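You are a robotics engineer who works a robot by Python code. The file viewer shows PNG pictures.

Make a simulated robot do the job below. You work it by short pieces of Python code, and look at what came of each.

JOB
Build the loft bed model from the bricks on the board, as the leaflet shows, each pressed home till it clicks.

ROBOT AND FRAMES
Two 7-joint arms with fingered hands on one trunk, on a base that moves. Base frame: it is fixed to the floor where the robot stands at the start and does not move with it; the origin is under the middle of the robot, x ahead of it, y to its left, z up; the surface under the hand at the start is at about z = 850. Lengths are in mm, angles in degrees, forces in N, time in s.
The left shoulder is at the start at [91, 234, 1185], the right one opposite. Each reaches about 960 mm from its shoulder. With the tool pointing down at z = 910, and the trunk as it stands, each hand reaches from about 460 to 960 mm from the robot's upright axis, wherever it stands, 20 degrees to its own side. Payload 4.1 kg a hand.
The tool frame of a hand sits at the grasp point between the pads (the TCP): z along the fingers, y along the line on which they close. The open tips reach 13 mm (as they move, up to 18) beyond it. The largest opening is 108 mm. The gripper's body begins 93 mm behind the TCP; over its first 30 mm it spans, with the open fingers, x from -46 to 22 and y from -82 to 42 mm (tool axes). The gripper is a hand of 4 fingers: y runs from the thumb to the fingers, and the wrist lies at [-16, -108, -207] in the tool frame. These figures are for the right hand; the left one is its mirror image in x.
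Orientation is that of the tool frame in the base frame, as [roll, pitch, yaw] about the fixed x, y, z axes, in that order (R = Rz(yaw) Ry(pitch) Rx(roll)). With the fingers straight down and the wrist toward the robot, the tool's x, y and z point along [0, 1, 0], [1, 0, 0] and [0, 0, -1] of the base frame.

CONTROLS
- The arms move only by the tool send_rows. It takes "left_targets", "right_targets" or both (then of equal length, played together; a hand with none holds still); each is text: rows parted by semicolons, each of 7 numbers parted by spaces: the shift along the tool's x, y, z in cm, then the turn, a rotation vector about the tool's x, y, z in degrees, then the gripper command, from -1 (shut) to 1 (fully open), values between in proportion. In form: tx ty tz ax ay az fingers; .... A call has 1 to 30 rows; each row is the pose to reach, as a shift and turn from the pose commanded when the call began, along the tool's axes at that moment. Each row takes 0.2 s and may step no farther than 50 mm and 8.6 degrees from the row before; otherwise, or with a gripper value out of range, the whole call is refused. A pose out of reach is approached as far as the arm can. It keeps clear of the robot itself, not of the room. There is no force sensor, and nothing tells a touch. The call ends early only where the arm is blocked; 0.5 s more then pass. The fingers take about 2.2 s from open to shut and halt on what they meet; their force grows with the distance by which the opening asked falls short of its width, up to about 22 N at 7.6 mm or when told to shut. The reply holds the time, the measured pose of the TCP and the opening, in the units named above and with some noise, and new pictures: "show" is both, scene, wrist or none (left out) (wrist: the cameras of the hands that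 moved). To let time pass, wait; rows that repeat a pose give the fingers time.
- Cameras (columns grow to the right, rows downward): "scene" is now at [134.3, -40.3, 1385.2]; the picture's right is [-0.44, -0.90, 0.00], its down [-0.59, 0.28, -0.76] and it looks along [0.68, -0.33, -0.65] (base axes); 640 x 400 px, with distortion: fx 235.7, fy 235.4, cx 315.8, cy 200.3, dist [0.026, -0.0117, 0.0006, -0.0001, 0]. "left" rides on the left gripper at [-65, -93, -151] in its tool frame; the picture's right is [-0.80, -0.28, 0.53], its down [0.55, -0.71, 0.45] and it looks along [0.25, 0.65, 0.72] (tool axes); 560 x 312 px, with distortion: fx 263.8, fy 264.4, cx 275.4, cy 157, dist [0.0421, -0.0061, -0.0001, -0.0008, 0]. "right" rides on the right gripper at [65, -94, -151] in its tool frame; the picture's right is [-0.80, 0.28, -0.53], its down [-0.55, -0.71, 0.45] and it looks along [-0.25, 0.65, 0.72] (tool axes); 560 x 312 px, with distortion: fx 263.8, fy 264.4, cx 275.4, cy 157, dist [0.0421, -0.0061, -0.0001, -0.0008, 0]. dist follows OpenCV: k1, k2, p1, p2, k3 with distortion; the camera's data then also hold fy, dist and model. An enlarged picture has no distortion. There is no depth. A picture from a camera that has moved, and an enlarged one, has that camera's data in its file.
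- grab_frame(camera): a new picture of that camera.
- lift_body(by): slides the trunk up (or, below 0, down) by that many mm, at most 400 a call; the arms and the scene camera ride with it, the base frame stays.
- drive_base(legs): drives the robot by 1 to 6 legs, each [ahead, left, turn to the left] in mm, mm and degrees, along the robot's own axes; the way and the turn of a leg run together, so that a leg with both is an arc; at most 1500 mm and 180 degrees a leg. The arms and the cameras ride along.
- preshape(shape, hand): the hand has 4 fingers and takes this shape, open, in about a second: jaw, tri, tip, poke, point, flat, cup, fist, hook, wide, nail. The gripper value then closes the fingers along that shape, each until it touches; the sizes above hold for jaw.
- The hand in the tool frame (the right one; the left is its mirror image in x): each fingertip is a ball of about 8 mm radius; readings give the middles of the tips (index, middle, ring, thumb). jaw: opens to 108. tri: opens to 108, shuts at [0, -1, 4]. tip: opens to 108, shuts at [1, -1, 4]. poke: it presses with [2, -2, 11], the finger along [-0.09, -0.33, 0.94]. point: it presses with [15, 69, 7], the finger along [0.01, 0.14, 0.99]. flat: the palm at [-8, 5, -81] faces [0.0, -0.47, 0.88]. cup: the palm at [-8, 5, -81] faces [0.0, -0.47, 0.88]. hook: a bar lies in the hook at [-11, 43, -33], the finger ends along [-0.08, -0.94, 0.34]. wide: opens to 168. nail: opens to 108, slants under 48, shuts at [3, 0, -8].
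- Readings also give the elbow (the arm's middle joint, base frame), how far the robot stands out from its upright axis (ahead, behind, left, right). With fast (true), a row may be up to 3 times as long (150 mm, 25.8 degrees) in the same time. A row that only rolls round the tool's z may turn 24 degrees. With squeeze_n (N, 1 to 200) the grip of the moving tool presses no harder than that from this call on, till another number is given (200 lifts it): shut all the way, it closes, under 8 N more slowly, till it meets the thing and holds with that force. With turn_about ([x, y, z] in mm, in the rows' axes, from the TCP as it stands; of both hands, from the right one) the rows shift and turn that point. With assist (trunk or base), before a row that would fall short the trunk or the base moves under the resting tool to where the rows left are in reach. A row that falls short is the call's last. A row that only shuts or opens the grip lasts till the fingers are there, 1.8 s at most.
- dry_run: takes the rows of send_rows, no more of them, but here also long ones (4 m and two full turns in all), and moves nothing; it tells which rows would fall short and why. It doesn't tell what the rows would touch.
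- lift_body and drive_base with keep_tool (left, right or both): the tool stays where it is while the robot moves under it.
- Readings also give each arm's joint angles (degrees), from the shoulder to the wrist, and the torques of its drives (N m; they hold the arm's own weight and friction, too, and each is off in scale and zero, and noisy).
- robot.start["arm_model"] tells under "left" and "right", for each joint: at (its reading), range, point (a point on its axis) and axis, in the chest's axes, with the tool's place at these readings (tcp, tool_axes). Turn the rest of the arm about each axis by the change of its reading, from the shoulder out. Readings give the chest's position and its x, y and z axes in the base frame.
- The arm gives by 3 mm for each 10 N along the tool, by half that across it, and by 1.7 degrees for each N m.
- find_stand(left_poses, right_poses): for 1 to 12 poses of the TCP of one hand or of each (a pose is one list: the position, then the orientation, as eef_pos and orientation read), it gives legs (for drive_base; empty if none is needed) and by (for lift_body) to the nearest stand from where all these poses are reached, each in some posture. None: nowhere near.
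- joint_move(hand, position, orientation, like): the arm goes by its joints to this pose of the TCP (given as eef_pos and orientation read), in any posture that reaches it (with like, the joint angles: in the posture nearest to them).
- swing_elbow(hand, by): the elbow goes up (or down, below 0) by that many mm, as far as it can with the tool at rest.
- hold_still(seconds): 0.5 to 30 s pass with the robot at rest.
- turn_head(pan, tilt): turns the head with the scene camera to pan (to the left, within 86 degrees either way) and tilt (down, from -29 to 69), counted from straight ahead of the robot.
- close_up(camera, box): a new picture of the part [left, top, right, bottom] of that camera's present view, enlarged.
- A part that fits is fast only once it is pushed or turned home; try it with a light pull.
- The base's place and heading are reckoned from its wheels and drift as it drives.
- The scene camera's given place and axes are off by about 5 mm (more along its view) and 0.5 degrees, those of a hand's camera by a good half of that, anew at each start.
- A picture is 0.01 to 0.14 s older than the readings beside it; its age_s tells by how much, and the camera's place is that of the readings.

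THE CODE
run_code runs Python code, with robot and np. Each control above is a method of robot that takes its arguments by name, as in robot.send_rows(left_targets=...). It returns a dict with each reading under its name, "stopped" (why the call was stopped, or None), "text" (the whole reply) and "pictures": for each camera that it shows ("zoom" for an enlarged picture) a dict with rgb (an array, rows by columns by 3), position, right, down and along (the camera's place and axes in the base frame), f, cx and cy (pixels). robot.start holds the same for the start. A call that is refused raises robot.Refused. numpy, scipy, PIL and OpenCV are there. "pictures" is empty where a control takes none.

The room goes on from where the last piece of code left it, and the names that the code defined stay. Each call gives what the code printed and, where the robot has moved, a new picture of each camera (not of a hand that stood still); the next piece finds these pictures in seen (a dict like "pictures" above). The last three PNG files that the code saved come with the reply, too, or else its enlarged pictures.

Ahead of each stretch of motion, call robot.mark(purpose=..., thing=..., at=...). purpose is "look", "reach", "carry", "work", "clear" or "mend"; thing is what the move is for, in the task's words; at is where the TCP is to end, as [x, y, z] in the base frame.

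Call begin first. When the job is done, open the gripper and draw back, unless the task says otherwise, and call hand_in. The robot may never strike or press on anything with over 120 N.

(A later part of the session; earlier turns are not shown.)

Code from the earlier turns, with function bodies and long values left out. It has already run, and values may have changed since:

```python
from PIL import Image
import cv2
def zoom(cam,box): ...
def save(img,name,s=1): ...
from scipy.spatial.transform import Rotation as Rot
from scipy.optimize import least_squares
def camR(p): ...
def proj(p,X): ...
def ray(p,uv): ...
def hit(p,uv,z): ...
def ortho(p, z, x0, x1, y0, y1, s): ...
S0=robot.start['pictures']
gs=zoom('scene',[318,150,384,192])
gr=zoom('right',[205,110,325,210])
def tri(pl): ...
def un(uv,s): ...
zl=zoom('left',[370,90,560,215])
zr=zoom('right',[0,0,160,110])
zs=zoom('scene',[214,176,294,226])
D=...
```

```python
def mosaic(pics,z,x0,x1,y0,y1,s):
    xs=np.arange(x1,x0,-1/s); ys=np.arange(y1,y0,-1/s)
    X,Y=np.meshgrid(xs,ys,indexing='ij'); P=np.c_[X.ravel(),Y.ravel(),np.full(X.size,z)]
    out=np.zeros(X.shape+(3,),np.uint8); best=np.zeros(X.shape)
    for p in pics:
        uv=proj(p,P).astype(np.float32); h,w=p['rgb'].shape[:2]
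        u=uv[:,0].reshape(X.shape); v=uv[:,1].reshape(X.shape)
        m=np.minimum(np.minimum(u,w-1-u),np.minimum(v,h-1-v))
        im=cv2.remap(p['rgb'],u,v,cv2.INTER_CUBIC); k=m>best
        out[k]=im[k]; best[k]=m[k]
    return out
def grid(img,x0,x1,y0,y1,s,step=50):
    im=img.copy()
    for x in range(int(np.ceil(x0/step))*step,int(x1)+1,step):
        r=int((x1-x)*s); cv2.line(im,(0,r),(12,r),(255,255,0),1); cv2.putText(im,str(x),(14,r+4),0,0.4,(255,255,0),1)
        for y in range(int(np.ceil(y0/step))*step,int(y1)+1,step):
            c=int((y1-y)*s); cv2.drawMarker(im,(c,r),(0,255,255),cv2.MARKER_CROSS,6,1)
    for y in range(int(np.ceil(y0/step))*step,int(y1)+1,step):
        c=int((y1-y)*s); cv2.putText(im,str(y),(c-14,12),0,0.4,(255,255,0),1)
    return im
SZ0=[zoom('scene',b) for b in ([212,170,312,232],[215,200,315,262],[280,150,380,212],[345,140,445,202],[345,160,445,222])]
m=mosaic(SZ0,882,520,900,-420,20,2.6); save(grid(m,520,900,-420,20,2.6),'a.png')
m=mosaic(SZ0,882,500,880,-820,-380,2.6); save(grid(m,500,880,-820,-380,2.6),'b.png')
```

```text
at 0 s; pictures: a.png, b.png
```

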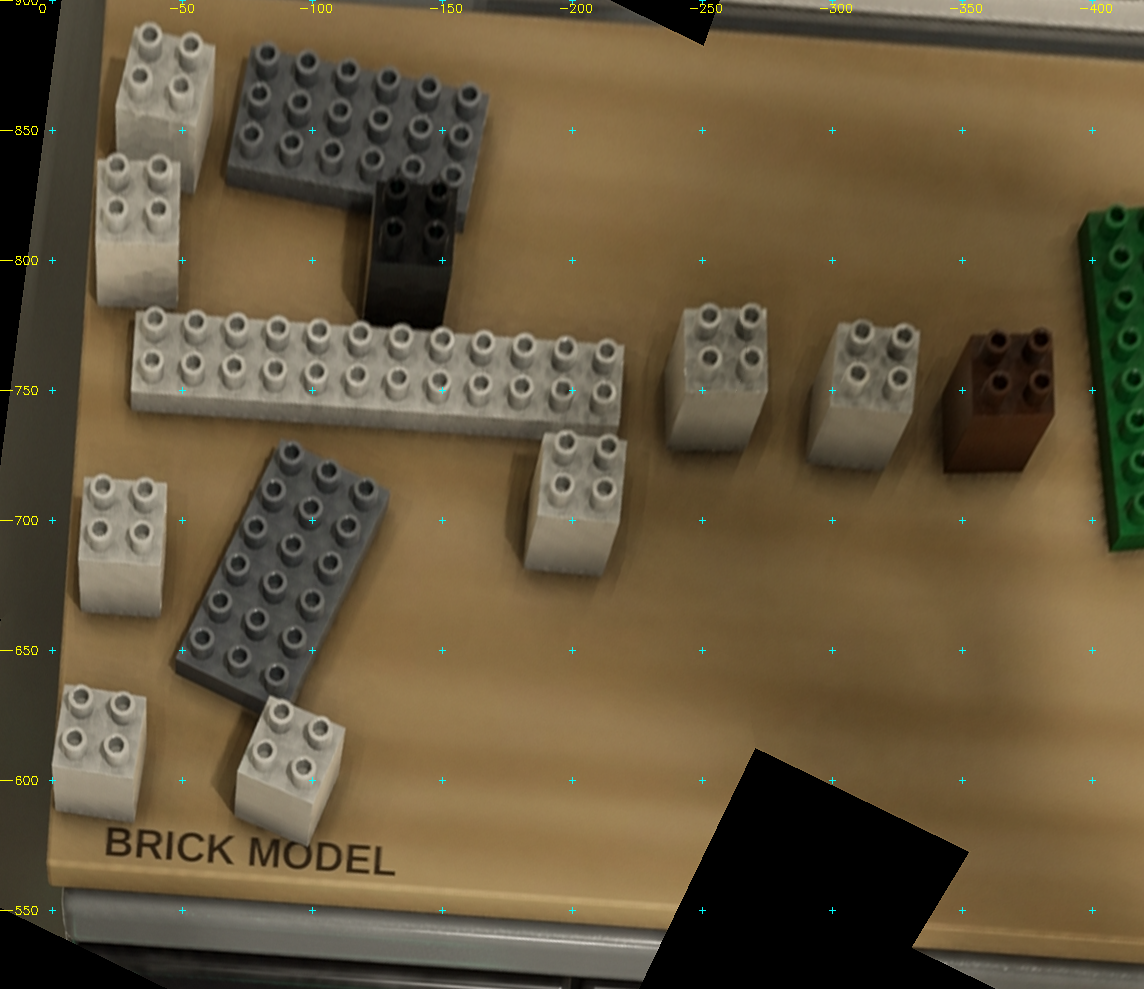

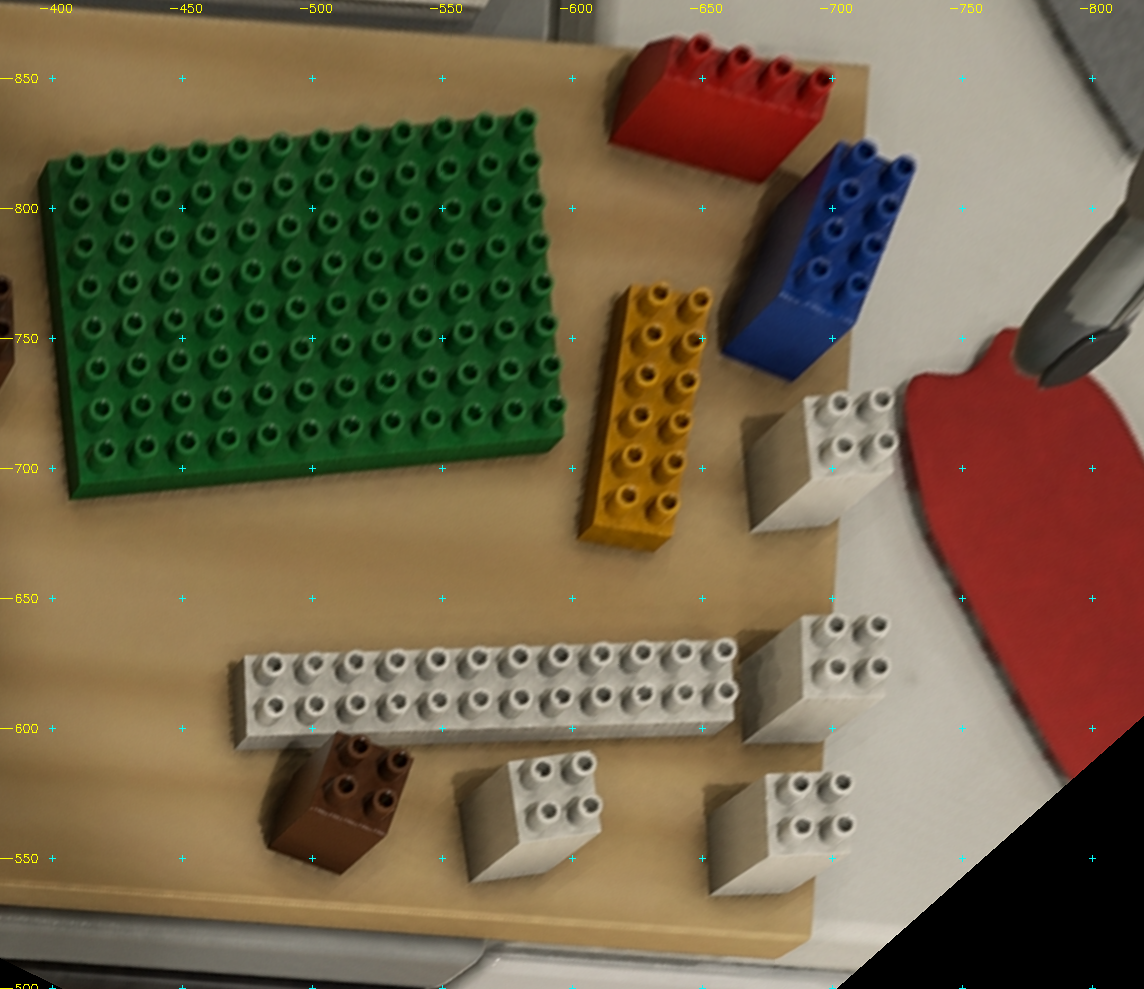

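```python
P_=16.0
def Rz2(a): a=np.radians(a); return np.array([[np.cos(a),-np.sin(a)],[np.sin(a),np.cos(a)]])
def studs_local(nx,ny): return np.array([[(i-(nx-1)/2)*P_,(j-(ny-1)/2)*P_] for i in range(nx) for j in range(ny)])
def patch(p,c,half=9,s=8,ax=None):
    t=np.arange(-half*s,half*s+1)/s
    A,B=np.meshgrid(t,t,indexing='ij')
    ex,ey=(np.array([1.,0,0]),np.array([0,1.,0])) if ax is None else ax
    P=np.array(c)[None]+A.ravel()[:,None]*ex+B.ravel()[:,None]*ey
    uv=proj(p,P).astype(np.float32); h,w=p['rgb'].shape[:2]
    ok=(uv[:,0]>0).all() and (uv[:,1]>0).all() and (uv[:,0]<w-1).all() and (uv[:,1]<h-1).all()
    return cv2.remap(p['rgb'],uv[:,0].reshape(A.shape),uv[:,1].reshape(A.shape),cv2.INTER_CUBIC),ok
ims=[]
for p,uv,s,z in [(zl,(1055,210),2,866),(zl,(641,149),2,866),(zl,(653,249),2,879),(zr,(741,413),2,866),(zr,(314,265),2,866),(gr,(250,267),1.7,866),(gs,(344,469),1.5,869),(zs,(951,229),1.75,869)]:
    c=hit(p,un(uv,s),z)[0]; im,ok=patch(p,c,8,16); im=im.copy()
    for r in (3,4.8): cv2.circle(im,(128,128),int(r*16),(255,0,0),1)
    ims.append(im)
save(np.vstack([np.hstack(ims[:4]),np.hstack(ims[4:])]),'a.png')
```

```text
at 0 s; pictures: a.png
```

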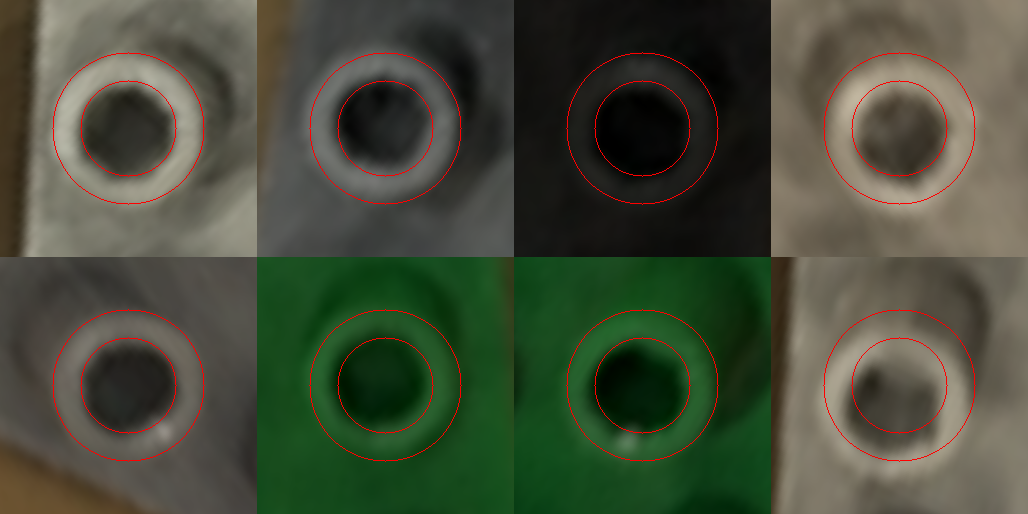

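```python
SS=8
def _tmpl():
    t=np.arange(-6*SS,6*SS+1)/SS; A,B=np.meshgrid(t,t,indexing='ij'); r=np.hypot(A,B)
    ring=((r>3.0)&(r<4.5)).astype(np.float32); inn=((r>1.5)&(r<2.7)).astype(np.float32); out=((r>4.9)&(r<5.8)).astype(np.float32)
    T=ring/ring.sum()-0.65*inn/inn.sum()-0.35*out/out.sum()
    return cv2.GaussianBlur(T,(0,0),1.2),(r<5.9).astype(np.float32)
TM,TMASK=_tmpl()
def gray(im): 
    g=im.astype(np.float32).max(2)*0.5+im.astype(np.float32).mean(2)*0.5
    return np.log(g+12)
def ringresp(g):
    num=cv2.filter2D(g,-1,TM,borderType=cv2.BORDER_REPLICATE)
    k=TMASK/TMASK.sum(); m=cv2.filter2D(g,-1,k,borderType=cv2.BORDER_REPLICATE); v=cv2.filter2D(g*g,-1,k,borderType=cv2.BORDER_REPLICATE)-m*m
    ncc=num/(np.sqrt(np.maximum(v,0))+0.02)/(np.sqrt((TM**2).sum()*TMASK.sum()))
    return num,ncc
def findstud(p,c,search=3.0,ax=None):
    half=int(np.ceil(6+search))
    im,ok=patch(p,c,half,SS,ax)
    if not ok:
        uv=proj(p,c)[0]; h,w=p['rgb'].shape[:2]
        _,ok2=patch(p,c,5,1,ax)
        if not ok2: return None
    num,ncc=ringresp(gray(im)); n=half*SS; k=int(search*SS)
    sub=ncc[n-k:n+k+1,n-k:n+k+1]; i,j=np.unravel_index(sub.argmax(),sub.shape)
    if i in(0,2*k) or j in (0,2*k): return None
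    di=0.5*(sub[i-1,j]-sub[i+1,j])/(sub[i-1,j]-2*sub[i,j]+sub[i+1,j]); dj=0.5*(sub[i,j-1]-sub[i,j+1])/(sub[i,j-1]-2*sub[i,j]+sub[i,j+1])
    ex,ey=(np.array([1.,0,0]),np.array([0,1.,0])) if ax is None else ax
    X=np.array(c)+ex*(i+di-k)/SS+ey*(j+dj-k)/SS
    return X,float(sub[i,j]),proj(p,X)[0]
def bestpic(pics,c):
    b=None;bm=-1e9
    for p in pics:
        if (np.array(c)-p['position'])@p['along']<=0: continue
        uv=proj(p,c)[0];h,w=p['rgb'].shape[:2];m=min(uv[0],w-uv[0],uv[1],h-uv[1])
        if m>bm:b,bm=p,m
    return b
def fit2d(L,X):
    Lm,Xm=L.mean(0),X.mean(0); H=(L-Lm).T@(X-Xm)
    a=np.degrees(np.arctan2(H[0,1]-H[1,0],H[0,0]+H[1,1])); t=Xm-Rz2(a)@Lm
    return t,a
def coarse(pics,nx,ny,x,y,a,z,sr=7,ar=8):
    R=np.hypot(nx,ny)*8+sr+8; s=SS
    m=mosaic(pics,z,x-R,x+R,y-R,y+R,s); num,ncc=ringresp(gray(m)); L=studs_local(nx,ny)
    ncc=cv2.GaussianBlur(np.maximum(ncc,0)**2,(0,0),3)
    best=(-1,); d=np.arange(-sr,sr+.1,0.5); DX,DY=np.meshgrid(d,d,indexing='ij')
    for da in np.arange(-ar,ar+.1,0.5 if max(nx,ny)>4 else 1):
        Q=L@Rz2(a+da).T; sc=0
        for q in Q: sc=sc+ncc[np.round((R-q[0]-DX)*s).astype(int),np.round((R-q[1]-DY)*s).astype(int)]
        k=np.unravel_index(sc.argmax(),sc.shape)
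        if sc[k]>best[0]: best=(sc[k],x+DX[k],y+DY[k],a+da)
    return best[1:]
def fitpiece(pics,nx,ny,x,y,a,z,sr=7,ar=8,thr=0.45):
    if sr>0: x,y,a=coarse(pics,nx,ny,x,y,a,z,sr,ar)
    L=studs_local(nx,ny); obs=[]
    for k,l in enumerate(L):
        c=np.r_[np.array([x,y])+Rz2(a)@l,z]; p=bestpic(pics,c); f=findstud(p,c,2.0)
        if f and f[1]>thr: obs.append((k,f[0],f[1],f[2],p))
    while len(obs)>=2:
        Lo=L[[o[0] for o in obs]]; X=np.array([o[1][:2] for o in obs]); t,a=fit2d(Lo,X); e=np.linalg.norm(Lo@Rz2(a).T+t-X,axis=1)
        if e.max()>max(0.9,3*np.median(e)) and len(obs)>3: obs.pop(e.argmax())
        else: return dict(x=t[0],y=t[1],a=a,z=z,n=len(obs),rms=np.sqrt((e**2).mean()),obs=obs,nx=nx,ny=ny,sc=np.mean([o[2] for o in obs]))
    return None
# name: nx (along x), ny, x, y, yaw, kind
G0={'W1':(2,2,876,-44,-12,'b'),'W2':(2,2,828,-33,0,'b'),'W3':(2,2,703,-27,-4,'b'),'W4':(2,2,623,-18,-9,'b'),'W5':(2,2,615,-92,-23,'b'),
'W6':(2,2,721,-205,-4,'b'),'W7':(2,2,770,-261,2,'b'),'W8':(2,2,764,-318,-6,'b'),'BR1':(2,2,761,-372,3,'b'),'BK':(2,2,819,-140,-4,'b'),
'W9':(2,2,717,-712,5,'b'),'W10':(2,2,631,-709,2,'b'),'W11':(2,2,570,-696,3,'b'),'W12':(2,2,577,-597,8,'b'),'BR2':(2,2,583,-523,-20,'b'),
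'BLUE':(4,2,796,-707,-22,'b'),'RED':(1,4,856,-672,-16,'b'),
'LP1':(2,12,763,-126,-4,'p'),'LP2':(2,12,619,-573,2,'p'),'GP1':(3,6,856,-119,-11,'p'),'GP2':(6,3,682,-89,-26,'p'),'OR':(6,2,726,-636,-9,'p'),'BASE':(8,12,771,-501,5.5,'p')}
F0={}
cam=np.array(SZ0[0]['position'])
for k,(nx,ny,x,y,a,kind) in G0.items():
    z=882 if kind=='b' else 869.2
    q=cam+(np.array([x,y,882])-cam)*(z-cam[2])/(882-cam[2])
    f=fitpiece(SZ0,nx,ny,q[0],q[1],a,z,sr=6,ar=6); F0[k]=f
    print(k,None if f is None else [round(float(f[i]),2) for i in('x','y','a','n','rms','sc')])
```

```text
W1 [876.97, -43.52, -13.49, 4.0, 0.18, 0.67]
W2 [828.19, -32.87, -1.24, 4.0, 0.16, 0.63]
W3 [704.35, -26.95, -4.12, 4.0, 0.21, 0.68]
W4 [622.9, -17.82, -8.94, 4.0, 0.18, 0.7]
W5 [615.74, -92.45, -23.18, 4.0, 0.19, 0.69]
W6 [721.26, -205.08, -5.4, 4.0, 0.18, 0.68]
W7 [770.65, -260.92, 0.31, 4.0, 0.21, 0.69]
W8 [763.82, -318.77, -6.02, 4.0, 0.21, 0.68]
BR1 [761.31, -372.2, 1.32, 3.0, 0.14, 0.57]
BK [819.61, -140.1, -3.97, 4.0, 0.22, 0.56]
W9 [717.74, -711.81, 5.29, 4.0, 0.2, 0.57]
W10 [631.87, -709.91, 0.99, 4.0, 0.16, 0.58]
W11 [570.89, -696.3, 2.25, 4.0, 0.19, 0.59]
W12 [577.39, -597.89, 7.97, 4.0, 0.18, 0.64]
BR2 [582.76, -523.18, -19.59, 4.0, 0.1, 0.55]
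BLUE [796.35, -711.47, -21.34, 3.0, 0.2, 0.59]
RED None
LP1 [779.47, -128.05, -4.04, 24.0, 0.87, 0.68]
LP2 [631.92, -585.86, 1.84, 24.0, 0.58, 0.64]
GP1 [874.7, -120.51, -11.37, 18.0, 0.48, 0.67]
GP2 [697.56, -90.46, -25.72, 18.0, 0.48, 0.72]
OR [742.31, -650.61, -8.96, 12.0, 0.34, 0.59]
BASE [786.92, -513.24, 5.68, 94.0, 0.85, 0.62]
at 0 s; pictures: none, as the robot has not moved
```

```python
AM=robot.start['arm_model']
def fk(h,q):
    m=AM[h]; R=np.eye(3); t=np.zeros(3); pts=[]
    for i in range(7):
        a=np.array(m['axis'][i]);p=np.array(m['point'][i]); pts.append(R@p+t)
        Ri=Rot.from_rotvec(a/np.linalg.norm(a)*np.radians(q[i]-m['at'][i])).as_matrix()
        t=R@(p-Ri@p)+t; R=R@Ri
    return R@np.array(m['tcp'])+t, R@np.array(m['tool_axes']).T, pts
def Rdown(yaw):  # yaw 0: thumb toward the robot, fingers ahead
    return Rot.from_euler('xyz',[180,0,90+yaw],degrees=True).as_matrix()
def ik(h,pos,R,q0=None):
    m=AM[h]; rg=np.array(m['range']); mid=rg.mean(1); hw=(rg[:,1]-rg[:,0])/2
    q0=np.clip(np.array(m['at'] if q0 is None else q0),rg[:,0]+1,rg[:,1]-1)
    def f(q):
        p,Rq,_=fk(h,q); return np.r_[(p-pos),Rot.from_matrix(Rq.T@R).as_rotvec()*300,1.0*((q-mid)/hw)**5]
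    s=least_squares(f,q0,bounds=(rg[:,0],rg[:,1]),max_nfev=60)
    return s.x,np.linalg.norm(s.fun[:6]),np.min(hw-abs(s.x-mid))
print(np.round(Rdown(0),2))
import time
t0=time.time()
for st in [(100,-400),(160,-400)]:
    ch=np.array([st[0]+5,st[1],1168.5]); print('stand',st)
    for h,names in (('left',['W1','W4','BK','BR1','BASE']),('right',['BR2','W11','OR','BLUE','BASE'])):
        for n in names:
            f=F0[n]; out=[]
            for yaw in (-110,-90,-45,0,45,90,110):
                q,e,mg=ik(h,np.array([f['x'],f['y'],875])-ch,Rdown(yaw),[50,50,-10,100,55,-90,50+(yaw if h=='left' else -yaw)*0])
                out.append(f'{yaw}:'+(f'{mg:.0f}' if e<1 else 'X'))
            print(h,n,out)
print(time.time()-t0)
print(hit(S0['scene'],[(268,358),(372,310),(470,262),(520,240),(243,362),(500,215)],0))
```

```text
[[ 0.  1.  0.]
 [ 1. -0. -0.]
 [ 0.  0. -1.]]
stand (100, -400)
left W1 ['-110:X', '-90:X', '-45:49', '0:41', '45:27', '90:14', '110:10']
left W4 ['-110:34', '-90:37', '-45:21', '0:10', '45:8', '90:7', '110:X']
left BK ['-110:27', '-90:38', '-45:46', '0:36', '45:19', '90:17', '110:9']
left BR1 ['-110:41', '-90:50', '-45:40', '0:28', '45:17', '90:7', '110:X']
left BASE ['-110:34', '-90:41', '-45:44', '0:38', '45:23', '90:X', '110:X']
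right BR2 ['-110:0', '-90:X', '-45:4', '0:0', '45:3', '90:14', '110:21']
right W11 ['-110:X', '-90:X', '-45:X', '0:0', '45:6', '90:19', '110:25']
right OR ['-110:X', '-90:8', '-45:18', '0:26', '45:34', '90:44', '110:35']
right BLUE ['-110:11', '-90:19', '-45:18', '0:39', '45:46', '90:37', '110:27']
right BASE ['-110:0', '-90:11', '-45:19', '0:30', '45:42', '90:47', '110:37']
stand (160, -400)
left W1 ['-110:20', '-90:33', '-45:47', '0:43', '45:21', '90:17', '110:18']
left W4 ['-110:32', '-90:26', '-45:12', '0:2', '45:0', '90:0', '110:X']
left BK ['-110:33', '-90:42', '-45:37', '0:30', '45:16', '90:11', '110:2']
left BR1 ['-110:46', '-90:40', '-45:27', '0:22', '45:21', '90:X', '110:X']
left BASE ['-110:42', '-90:46', '-45:44', '0:35', '45:23', '90:10', '110:6']
right BR2 ['-110:0', '-90:X', '-45:X', '0:2', '45:X', '90:4', '110:10']
right W11 ['-110:X', '-90:X', '-45:X', '0:X', '45:X', '90:10', '110:15']
right OR ['-110:X', '-90:0', '-45:16', '0:15', '45:22', '90:38', '110:38']
right BLUE ['-110:1', '-90:12', '-45:20', '0:26', '45:36', '90:40', '110:32']
right BASE ['-110:X', '-90:0', '-45:23', '0:25', '45:29', '90:44', '110:41']
27.281339168548584
[[  592.19     4.29     0.  ]
 [  559.11  -611.26     0.  ]
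 [  538.07 -1413.68     0.  ]
 [  510.48 -1918.73     0.  ]
 [  630.53   120.98     0.  ]
 [  746.58 -2044.17     0.  ]]
at 0 s; pictures: none, as the robot has not moved
```

```python
robot.mark(purpose='reach',thing='bricks on the board',at=[621,-824,1110])
r=robot.drive_base(legs=[[82,-386,0]]); print(r['text'])
robot.mark(purpose='look',thing='bricks on the board',at=[621,-824,1110])
r=robot.turn_head(pan=-3,tilt=45); print(r['text'])
ST=r
```

```text
clock: 3.1
left_eef_pos: [772.4, -292.8, 1185.7]
left_orientation: [-179.9, -0.1, 90.0]
left_grip_width: 107.4
left_shape: jaw
left_fingertips: [[-8.7, 60.6, 3.0], [9.5, 61.9, 3.6], [27.3, 61.7, 0.5], [6.6, -61.2, 1.8]]
left_joint angles: [77.4, 30.7, -31.5, 100.9, 47.6, -115.7, 58.0]
left_joint torques: [24.74, 7.75, 6.04, 2.22, -1.14, 0.57, -0.31]
left_elbow: [543.6, -62.2, 1155.0]
right_eef_pos: [620.6, -820.2, 1110.7]
right_orientation: [-180.0, 0.0, 89.9]
right_grip_width: 107.8
right_shape: jaw
right_fingertips: [[9.0, 61.3, 3.6], [-10.0, 61.7, 3.5], [-27.9, 62.0, 0.1], [-6.4, -61.6, 2.2]]
right_joint angles: [27.6, 73.0, 7.2, 127.4, 71.7, -99.0, 40.8]
right_joint torques: [14.63, 14.58, 8.04, 1.19, -1.16, 0.77, 0.06]
right_elbow: [284.7, -977.4, 1095.9]
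trunk travel left (down, up): [-675.0, 265.0]
robot x, y, heading: [80.5, -383.0, -0.1]
stands out: [774.0, 289.0, 395.0, 679.0]
chest position: [83.7, -382.6, 1168.3]
chest axes: [[1.0, -0.0013, -0.004], [0.0013, 1.0, 0.0014], [0.004, -0.0014, 1.0]]
head pan, tilt: [-25.9, 40.4]
clock: 4.4
left_eef_pos: [772.4, -292.9, 1185.6]
left_orientation: [-179.8, -0.1, 90.0]
left_grip_width: 107.4
left_shape: jaw
left_fingertips: [[-8.7, 60.6, 3.0], [9.5, 61.9, 3.6], [27.3, 61.7, 0.5], [6.6, -61.2, 1.8]]
left_joint angles: [77.4, 30.7, -31.5, 100.9, 47.6, -115.7, 58.0]
left_joint torques: [24.62, 7.75, 5.67, 1.94, -1.25, 0.6, -0.32]
left_elbow: [543.6, -62.2, 1155.0]
right_eef_pos: [620.7, -820.3, 1110.6]
right_orientation: [-180.0, 0.0, 89.9]
right_grip_width: 107.8
right_shape: jaw
right_fingertips: [[9.0, 61.3, 3.6], [-10.0, 61.7, 3.5], [-27.9, 62.0, 0.1], [-6.4, -61.6, 2.2]]
right_joint angles: [27.6, 73.0, 7.2, 127.3, 71.7, -99.0, 40.7]
right_joint torques: [14.24, 14.2, 8.25, 1.05, -1.13, 0.81, 0.06]
right_elbow: [284.7, -977.4, 1095.9]
trunk travel left (down, up): [-675.0, 265.0]
robot x, y, heading: [80.5, -382.9, -0.1]
stands out: [774.0, 289.0, 394.0, 679.0]
chest position: [83.7, -382.6, 1168.3]
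chest axes: [[1.0, -0.0012, -0.004], [0.0012, 1.0, 0.0015], [0.004, -0.0015, 1.0]]
head pan, tilt: [-3.0, 45.1]
at 4 s; pictures: scene, right, left
```

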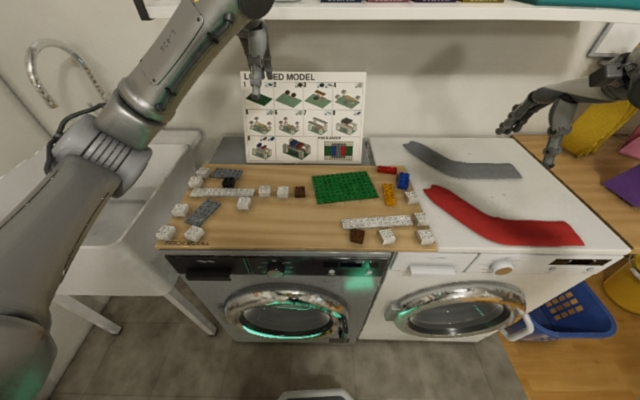

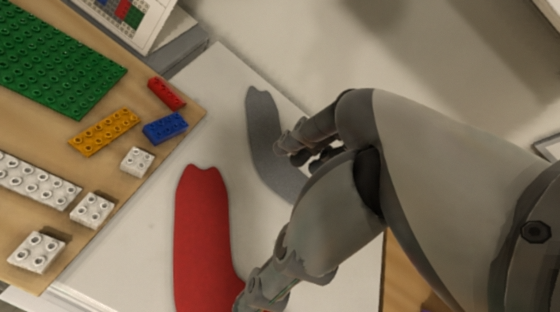

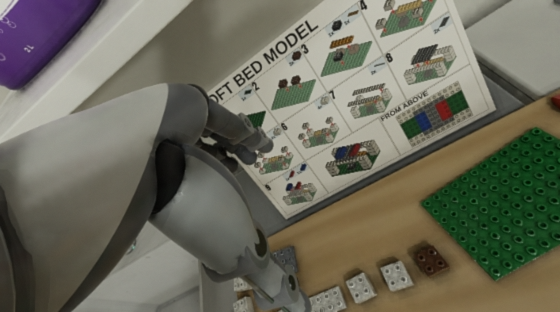

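```python
def tiles(cam,boxes): return [zoom(cam,b) for b in boxes]
SZ1=tiles('scene',[[155,190,251,250],[175,160,271,220],[240,160,336,220],[300,160,396,220],[340,160,436,220],[335,195,439,255]])
LZ1=tiles('left',[[410,120,560,204],[410,190,560,274],[310,228,460,312]])
RZ1=tiles('right',[[0,0,150,84],[0,55,150,139],[60,70,210,154],[0,130,170,225],[0,195,150,279]])
a=zoom('left',[262,55,332,115]); save(a['rgb'],'a.png',2)
b=zoom('left',[385,70,485,150]); save(b['rgb'],'b.png',2)
c=zoom('left',[315,130,390,190]); save(c['rgb'],'c.png',2)
```

```text
at 4 s; pictures: a.png, b.png, c.png
```

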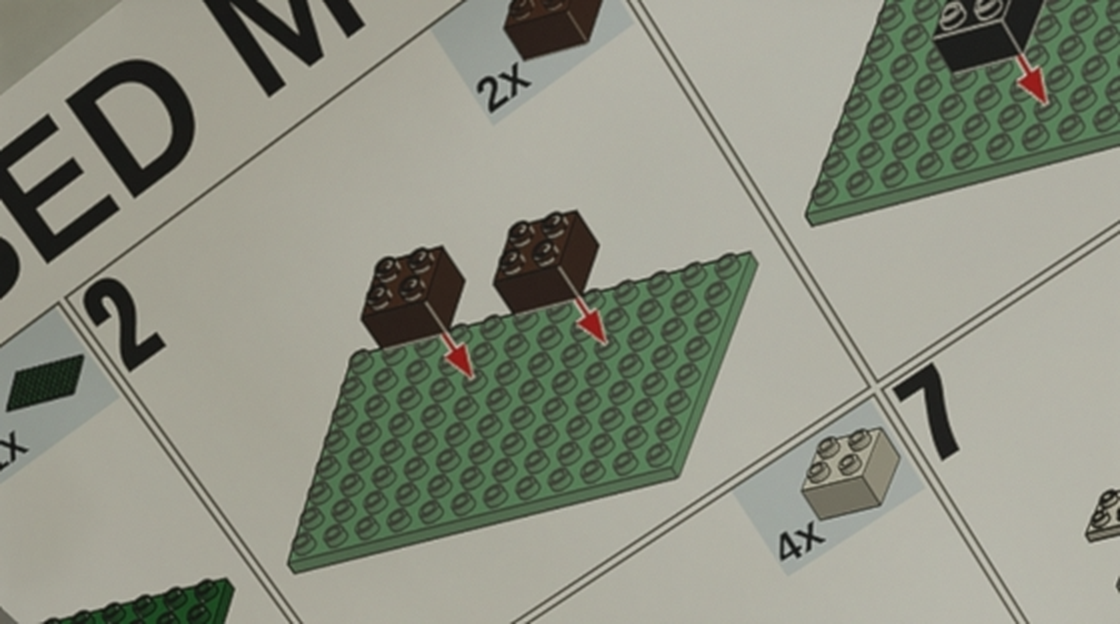

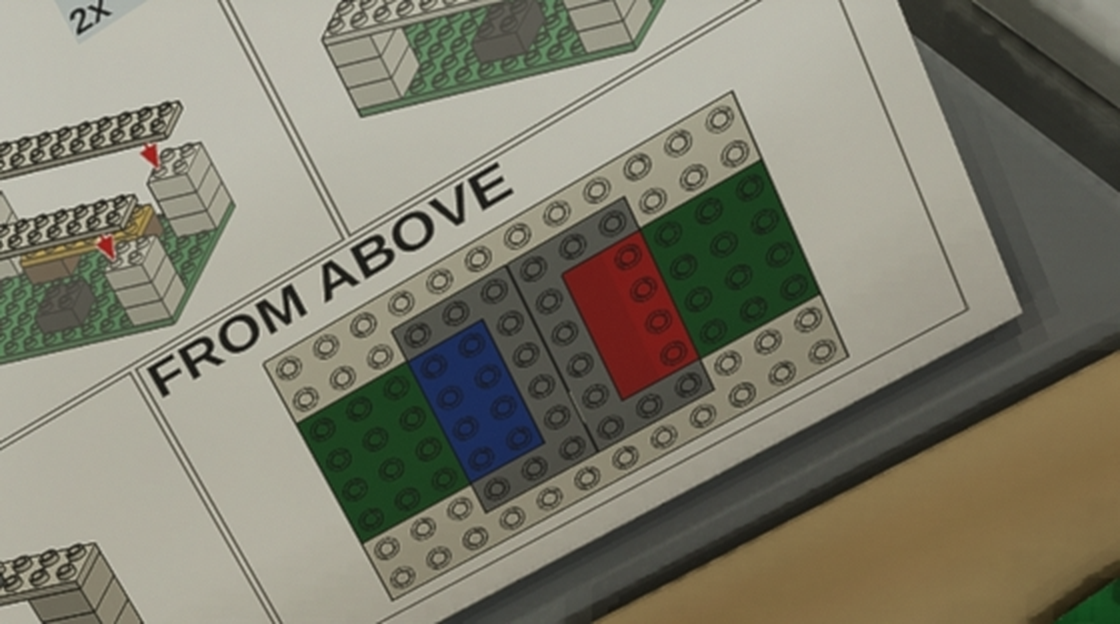

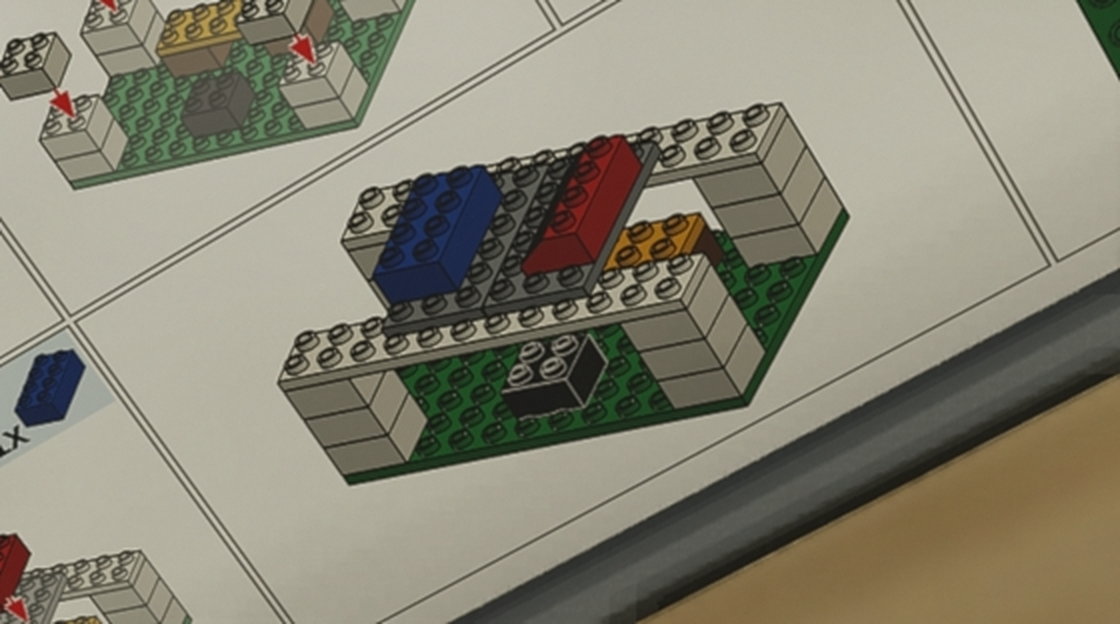

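```python
Hh=cv2.getPerspectiveTransform(np.float32([(302,550),(657,463),(730,264),(362,361)]),np.float32([(0,0),(11,0),(11,7),(0,7)]))
print('arrows',cv2.perspectiveTransform(np.float32([[(472,379),(605,344)]]),Hh))
Hh=cv2.getPerspectiveTransform(np.float32([(324,88),(531,508),(758,515),(560,96)]),np.float32([(0,0),(11,0),(11,7),(0,7)]))
print('black arrow',cv2.perspectiveTransform(np.float32([[(475,320)]]),Hh))
CAL={c:np.zeros(6) for c in('scene','left','right')}
OFF0=np.zeros(3)
def corrected(p,cal,off=None):
    R=camR(p); U,_,Vt=np.linalg.svd(R); R=U@Vt
    pos=np.array(p['position'],float)+R.T@cal[:3]; R=Rot.from_rotvec(np.radians(cal[3:])).as_matrix()@R
    if off is not None:
        Q=Rot.from_euler('z',off[2],degrees=True).as_matrix(); c=np.array([700,-380,0.])
        pos=Q@(pos-c)+c+np.r_[off[:2],0]; R=R@Q.T
    q=dict(p); q.update(position=pos,right=R[0],down=R[1],along=R[2],raw=p); return q
PC={k:dict(nx=v[0],ny=v[1],kind=v[5]) for k,v in G0.items()}
for k,f in F0.items():
    if f: PC[k].update(x=f['x'],y=f['y'],a=f['a'])
PC['RED'].update(x=856,y=-672,a=-16)
ZP=868.0  # top of plate studs
def ztop(k): return ZP+(12.8 if PC[k]['kind']=='b' else 0)
def inview(pics,c,m=15):
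    p=bestpic(pics,c)
    if p is None: return False
    uv=proj(p,c)[0];h,w=p['rgb'].shape[:2]; return min(uv[0],w-uv[0],uv[1],h-uv[1])>m
VIEWS=[]
def collect(tag,cam,pics,stand,names,sr=7,shift=(0,0)):
    cp=[corrected(p,CAL[cam],OFF0 if stand==0 else None) for p in pics]; out={}
    for k in names:
        P=PC[k]
        f=fitpiece(cp,P['nx'],P['ny'],P['x']+shift[0],P['y']+shift[1],P['a'],ztop(k),sr=sr,ar=3)
        if f and f['n']>=3:
            out[k]=[(o[0],o[3],o[4]['raw']) for o in f['obs']]
            print(tag,k,np.round([f['x']-P['x'],f['y']-P['y'],f['a']-P['a'],f['n'],f['rms'],f['sc']],2))
        else: print(tag,k,'none')
    return dict(tag=tag,cam=cam,stand=stand,obs=out)
V_s1=collect('s1','scene',SZ1,1,list(PC),sr=8,shift=(0,4))
```

```text
arrows [[[3.9  5.16]
  [7.9  5.19]]]
black arrow [[[5.94 1.13]]]
s1 W1 [2.   6.99 0.01 4.   0.14 0.66]
s1 W2 [ 1.91  7.18 -0.24  4.    0.24  0.67]
s1 W3 [ 1.79  7.58 -0.01  4.    0.22  0.67]
s1 W4 [ 1.58  7.76 -0.09  4.    0.25  0.69]
s1 W5 [ 1.64  7.45 -0.17  4.    0.21  0.7 ]
s1 W6 [ 1.67  6.62 -0.06  4.    0.2   0.66]
s1 W7 [2.   6.06 0.41 4.   0.24 0.68]
s1 W8 [2.13 5.76 0.17 4.   0.23 0.7 ]
s1 BR1 [2.17 5.36 0.13 4.   0.18 0.61]
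s1 BK [ 1.98  6.68 -0.26  4.    0.19  0.6 ]
s1 W9 [2.17 3.32 0.17 4.   0.19 0.67]
s1 W10 [ 1.74  3.48 -0.05  4.    0.19  0.65]
s1 W11 [ 1.42  3.61 -0.15  4.    0.24  0.67]
s1 W12 [1.43 4.3  0.03 4.   0.23 0.66]
s1 BR2 [ 1.5   4.81 -0.16  4.    0.19  0.68]
s1 BLUE [ 2.42  3.28 -0.09  8.    0.31  0.64]
s1 RED [2.83 2.42 0.84 3.   0.28 0.52]
s1 LP1 [ 1.78  6.87  0.02 22.    1.02  0.69]
s1 LP2 [ 1.65  4.21  0.01 24.    0.95  0.68]
s1 GP1 [ 2.03  6.59 -0.03 18.    0.59  0.71]
s1 GP2 [ 1.73  7.05 -0.21 18.    0.53  0.73]
s1 OR [ 2.11  3.77 -0.08 12.    0.48  0.7 ]
s1 BASE [ 2.26  4.37 -0.03 91.    1.08  0.72]
at 4 s; pictures: none, as the robot has not moved
```

```python
V_s0=dict(tag='s0',cam='scene',stand=0,obs={k:[(o[0],o[3],o[4]) for o in f['obs']] for k,f in F0.items() if f})
V_l1=collect('l1','left',LZ1,1,['BASE','BR1','W8','W7'],sr=7.5,shift=(2,10))
V_r1=collect('r1','right',RZ1,1,['BASE','OR','BLUE','RED','W9','W10','W11','LP2'],sr=7.5,shift=(2,10))
V_l0=collect('l0','left',[zl],0,['W1','W2','GP1','BK','LP1'],sr=7.5,shift=(0,8))
V_r0=collect('r0','right',[zr,gr],0,['W6','W7','GP1','BK','LP1','BR1','BASE','GP2'],sr=7.5,shift=(0,8))
```

```text
l1 BASE [ 0.58 15.54  0.35 72.    0.6   0.77]
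l1 BR1 [-0.75 15.01  0.5   4.    0.13  0.77]
l1 W8 [-1.35 14.93  0.55  4.    0.13  0.74]
l1 W7 [-1.97 14.74  0.78  4.    0.11  0.77]
r1 BASE [-0.79 15.11  0.44 66.    0.28  0.75]
r1 OR [ 0.59 16.03  0.36 12.    0.13  0.76]
r1 BLUE [ 0.55 16.83  0.31  8.    0.13  0.75]
r1 RED [-0.02 16.04  1.15  4.    0.07  0.67]
r1 W9 [ 1.17 16.46  0.5   4.    0.04  0.76]
r1 W10 [ 1.77 16.01  0.44  4.    0.04  0.73]
r1 W11 [ 2.32 15.45  0.31  4.    0.03  0.71]
r1 LP2 [ 0.97 14.66  0.48  9.    0.04  0.74]
l0 W1 [-1.41  9.35  0.3   4.    0.15  0.71]
l0 W2 [-1.34  9.02  0.28  4.    0.14  0.73]
l0 GP1 [-0.35  9.69  0.48 18.    0.35  0.74]
l0 BK [-0.26  9.46 -0.09  4.    0.14  0.76]
l0 LP1 [ 0.01  9.23  0.55 24.    0.59  0.72]
r0 W6 [-2.22  8.75  0.37  4.    0.09  0.69]
r0 W7 [-2.15  9.74  0.88  4.    0.13  0.7 ]
r0 GP1 [-4.3   8.9   0.49 12.    0.16  0.69]
r0 BK [-3.78  8.66  0.23  3.    0.07  0.55]
r0 LP1 [-3.28  8.21  0.5  21.    0.21  0.71]
r0 BR1 [-0.65 10.79  0.55  4.    0.08  0.68]
r0 BASE [ 0.39 12.36  0.41 78.    0.15  0.7 ]
r0 GP2 [-2.63  7.1   0.48 10.    0.1   0.75]
at 4 s; pictures: none, as the robot has not moved
```

```python
VIEWS=[V_s0,V_s1,V_l1,V_r1,V_l0,V_r0]
def bundle(views,freepitch=True,verbose=True,extra=None):
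    global ZP,OFF0,P_
    names=[k for k in PC if any(k in v['obs'] for v in views)]
    cams=['scene','left','right']
    x0=np.r_[np.concatenate([CAL[c] for c in cams]),OFF0,ZP,P_,12.8,np.concatenate([[PC[k]['x'],PC[k]['y'],PC[k]['a']] for k in names]),np.zeros(6*len(views))]
    n0=24+3*len(names)
    groups=[]
    for vi,v in enumerate(views):
        byp={}
        for k,ob in v['obs'].items():
            L=studs_local(PC[k]['nx'],PC[k]['ny'])/P_
            for (si,uv,p) in ob: byp.setdefault(id(p),[p,[]])[1].append((names.index(k),L[si][0],L[si][1],PC[k].get('lev',1 if PC[k]['kind']=='b' else 0),uv[0],uv[1],1/np.sqrt(max(1,len(ob)/8))))
        for p,rows in byp.values(): groups.append((vi,v,p,np.array(rows)))
    def f(x,ret=False):
        res=[];PP=x[24:n0].reshape(-1,3);det={}
        for vi,v,p,A in groups:
            ci=cams.index(v['cam']); q=corrected(p,x[6*ci:6*ci+6]+x[n0+6*vi:n0+6*vi+6],x[18:21] if v['stand']==0 else None)
            pp=PP[A[:,0].astype(int)]; a=np.radians(pp[:,2]); lx,ly=A[:,1]*x[22],A[:,2]*x[22]
            X=np.c_[pp[:,0]+lx*np.cos(a)-ly*np.sin(a),pp[:,1]+lx*np.sin(a)+ly*np.cos(a),x[21]+A[:,3]*x[23]]
            dep=(X-q['position'])@q['along']; e=(proj(q,X)-A[:,4:6])*(dep/p['f'])[:,None]
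            det.setdefault(v['tag'],[]).append(e); res.append((e*A[:,6:7]/0.15).ravel())
        pri=[x[0:3]/[4,4,6],x[3:6]/0.5,x[6:9]/2.5,x[9:12]/0.3,x[12:15]/2.5,x[15:18]/0.3,x[18:21]/[6,6,0.5],[(x[22]-16)/(0.5 if freepitch else 1e-4)],[(x[23]-12.8)/(1 if freepitch else 1e-3)]]
        pri.append((x[n0:].reshape(-1,6)/[.2,.2,.2,.04,.04,.04]).ravel())
        if ret: return det
        return np.concatenate(res+[np.array(p_) for p_ in pri])
    s=least_squares(f,x0,loss='soft_l1',f_scale=2.0,max_nfev=30); x=s.x
    sd=np.sqrt(np.diag(np.linalg.pinv(s.jac.T@s.jac)))
    for i,c in enumerate(cams): CAL[c]=x[6*i:6*i+6].copy()
    OFF0=x[18:21].copy(); ZP=x[21]
    for i,k in enumerate(names): PC[k].update(x=x[24+3*i],y=x[25+3*i],a=x[26+3*i])
    if verbose:
        for i,c in enumerate(cams): print(c,CAL[c],sd[6*i:6*i+6])
        print('off0',OFF0,'ZP',x[21],sd[21],'pitch',x[22],sd[22],'dh',x[23],sd[23])
        print({t:round(float(np.sqrt((np.vstack(e)**2).mean())),3) for t,e in f(x,True).items()})
    return x,sd
t0=time.time(); x,sd=bundle(VIEWS); print(time.time()-t0)
for k,P in PC.items(): print(k,np.round([P['x'],P['y'],P['a']],1))
print(sd[24:27])
```

```text
scene [ 1.12  2.19  5.24 -0.11 -0.2  -0.05] [1.29 2.46 2.07 0.03 0.15 0.14]
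left [ 8.97 -7.81 -2.05 -0.2  -0.4  -0.38] [3.09 3.24 1.8  0.13 0.12 0.15]
right [10.75  6.48 -1.4   0.43 -0.24 -0.34] [3.17 2.49 1.95 0.11 0.1  0.14]
off0 [ 1.69  5.67 -0.04] ZP 868.2038534735029 2.6471787370196553 pitch 16.15159405163218 0.0992998557632751 dh 12.885123855777135 0.08855475078428497
{'s0': 0.064, 's1': 0.047, 'l1': 0.042, 'r1': 0.046, 'l0': 0.043, 'r0': 0.054}
12.382286310195923
W1 [876.2 -44.  -13.7]
W2 [827.7 -33.2  -1.5]
W3 [704.7 -26.8  -4.3]
W4 [623.8 -17.5  -9.2]
W5 [616.6 -91.5 -23.4]
W6 [ 721.2 -203.9   -5.6]
W7 [ 770.4 -259.8    0.5]
W8 [ 763.7 -317.3   -6.1]
BR1 [ 761.3 -370.6    1.3]
BK [ 819.2 -139.8   -4.4]
W9 [ 717.4 -709.3    5.3]
W10 [ 631.7 -706.8    0.8]
W11 [ 570.9 -693.     2. ]
W12 [ 577.6 -594.7    7.8]
BR2 [ 583.1 -520.2  -19.9]
BLUE [ 795.8 -709.3  -21.6]
RED [ 855.5 -671.1  -15.3]
LP1 [ 779.5 -127.6   -4.1]
LP2 [ 632.1 -583.2    1.7]
GP1 [ 874.2 -120.5  -11.5]
GP2 [698.1 -89.9 -25.9]
OR [ 742.1 -648.3   -9.2]
BASE [ 786.8 -511.5    5.5]
[4.67 3.5  0.31]
at 4 s; pictures: none, as the robot has not moved
```

```python
import inspect
_ls=least_squares
def least_squares(f,x0,**kw):
    if kw.get('loss')=='soft_l1' and len(x0)>40: kw.pop('loss'); kw.pop('f_scale')
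    return _ls(f,x0,**kw)
x,sd=bundle(VIEWS); print(sd[24:27])
x,sd=bundle(VIEWS,freepitch=False)
for k,P in PC.items(): print(k,np.round([P['x'],P['y'],P['a']],1))
def pose(r,h): return np.array(r[h+'_eef_pos'],float),Rot.from_euler('xyz',r[h+'_orientation'],degrees=True).as_matrix()
def drawtips(p,r,h,s=2,col=(255,0,0)):
    im=np.array(Image.fromarray(p['rgb']).resize((p['rgb'].shape[1]*s,p['rgb'].shape[0]*s),Image.LANCZOS))
    t,R=pose(r,h)
    for tip in r[h+'_fingertips']:
        c=t+R@np.array(tip); d=c-p['position']; d/=np.linalg.norm(d); e1=np.cross(d,[0,0,1.]);e1/=np.linalg.norm(e1);e2=np.cross(d,e1)
        th=np.linspace(0,2*np.pi,60); uv=(proj(p,c+8*(np.outer(np.cos(th),e1)+np.outer(np.sin(th),e2)))+0.5)*s-0.5
        cv2.polylines(im,[np.round(uv*16).astype(np.int32)],True,col,1,cv2.LINE_AA,4)
    return im
a=zoom('right',[255,110,365,190]); save(drawtips(a,ST,'right'),'a.png')
b=zoom('left',[190,110,300,190]); save(drawtips(b,ST,'left'),'b.png')
c=zoom('scene',[485,95,585,175]); save(drawtips(c,ST,'right'),'c.png')
```

```text
scene [-3.29  2.88  6.76 -0.11  0.29  0.41] [1.   1.4  1.44 0.03 0.11 0.1 ]
left [ 3.62 -0.68 -1.11  0.21 -0.05  0.05] [1.68 1.64 1.63 0.1  0.1  0.11]
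right [ 2.38 -1.46 -1.63  0.08  0.07  0.14] [1.58 1.49 1.76 0.08 0.08 0.11]
off0 [-2.76  1.77 -0.06] ZP 871.1735204966303 2.3152697486883587 pitch 16.006852906843637 0.06108513951926613 dh 12.764435301454679 0.06278770339395122
{'s0': 0.062, 's1': 0.045, 'l1': 0.029, 'r1': 0.034, 'l0': 0.038, 'r0': 0.047}
[2.61 2.37 0.28]
scene [-3.26  2.81  6.8  -0.11  0.29  0.41] [0.99 1.4  1.37 0.03 0.11 0.1 ]
left [ 3.76 -0.6  -1.25  0.21 -0.04  0.05] [1.53 1.41 1.38 0.1  0.1  0.11]
right [ 2.24 -1.48 -1.73  0.08  0.06  0.14] [1.15 1.49 1.48 0.08 0.08 0.11]
off0 [-2.71  1.6  -0.06] ZP 871.3526106951086 1.6501458870122838 pitch 16.000000234280293 9.999965650019422e-05 dh 12.799973152119883 0.0009996736378604751
{'s0': 0.061, 's1': 0.045, 'l1': 0.026, 'r1': 0.034, 'l0': 0.037, 'r0': 0.047}
W1 [867.2 -35.5 -13. ]
W2 [819.1 -25.4  -0.9]
W3 [697.2 -20.5  -3.6]
W4 [617.  -12.1  -8.5]
W5 [610.7 -85.6 -22.8]
W6 [ 715.6 -195.7   -4.9]
W7 [ 765.  -250.4    1.2]
W8 [ 758.9 -307.5   -5.4]
BR1 [ 757.2 -360.4    2. ]
BK [ 811.9 -131.    -3.8]
W9 [ 717.7 -696.3    5.9]
W10 [ 632.7 -694.9    1.5]
W11 [ 572.4 -681.9    2.7]
W12 [ 577.8 -584.5    8.5]
BR2 [ 582.4 -510.6  -19.2]
BLUE [ 795.3 -695.5  -20.9]
RED [ 854.  -656.9  -14.6]
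LP1 [ 772.4 -119.4   -3.4]
LP2 [ 631.7 -572.4    2.4]
GP1 [ 866.2 -111.3  -10.8]
GP2 [691.4 -83.  -25.3]
OR [ 741.4 -635.7   -8.6]
BASE [ 784.1 -499.6    6.2]
at 4 s; pictures: a.png, b.png, c.png
```

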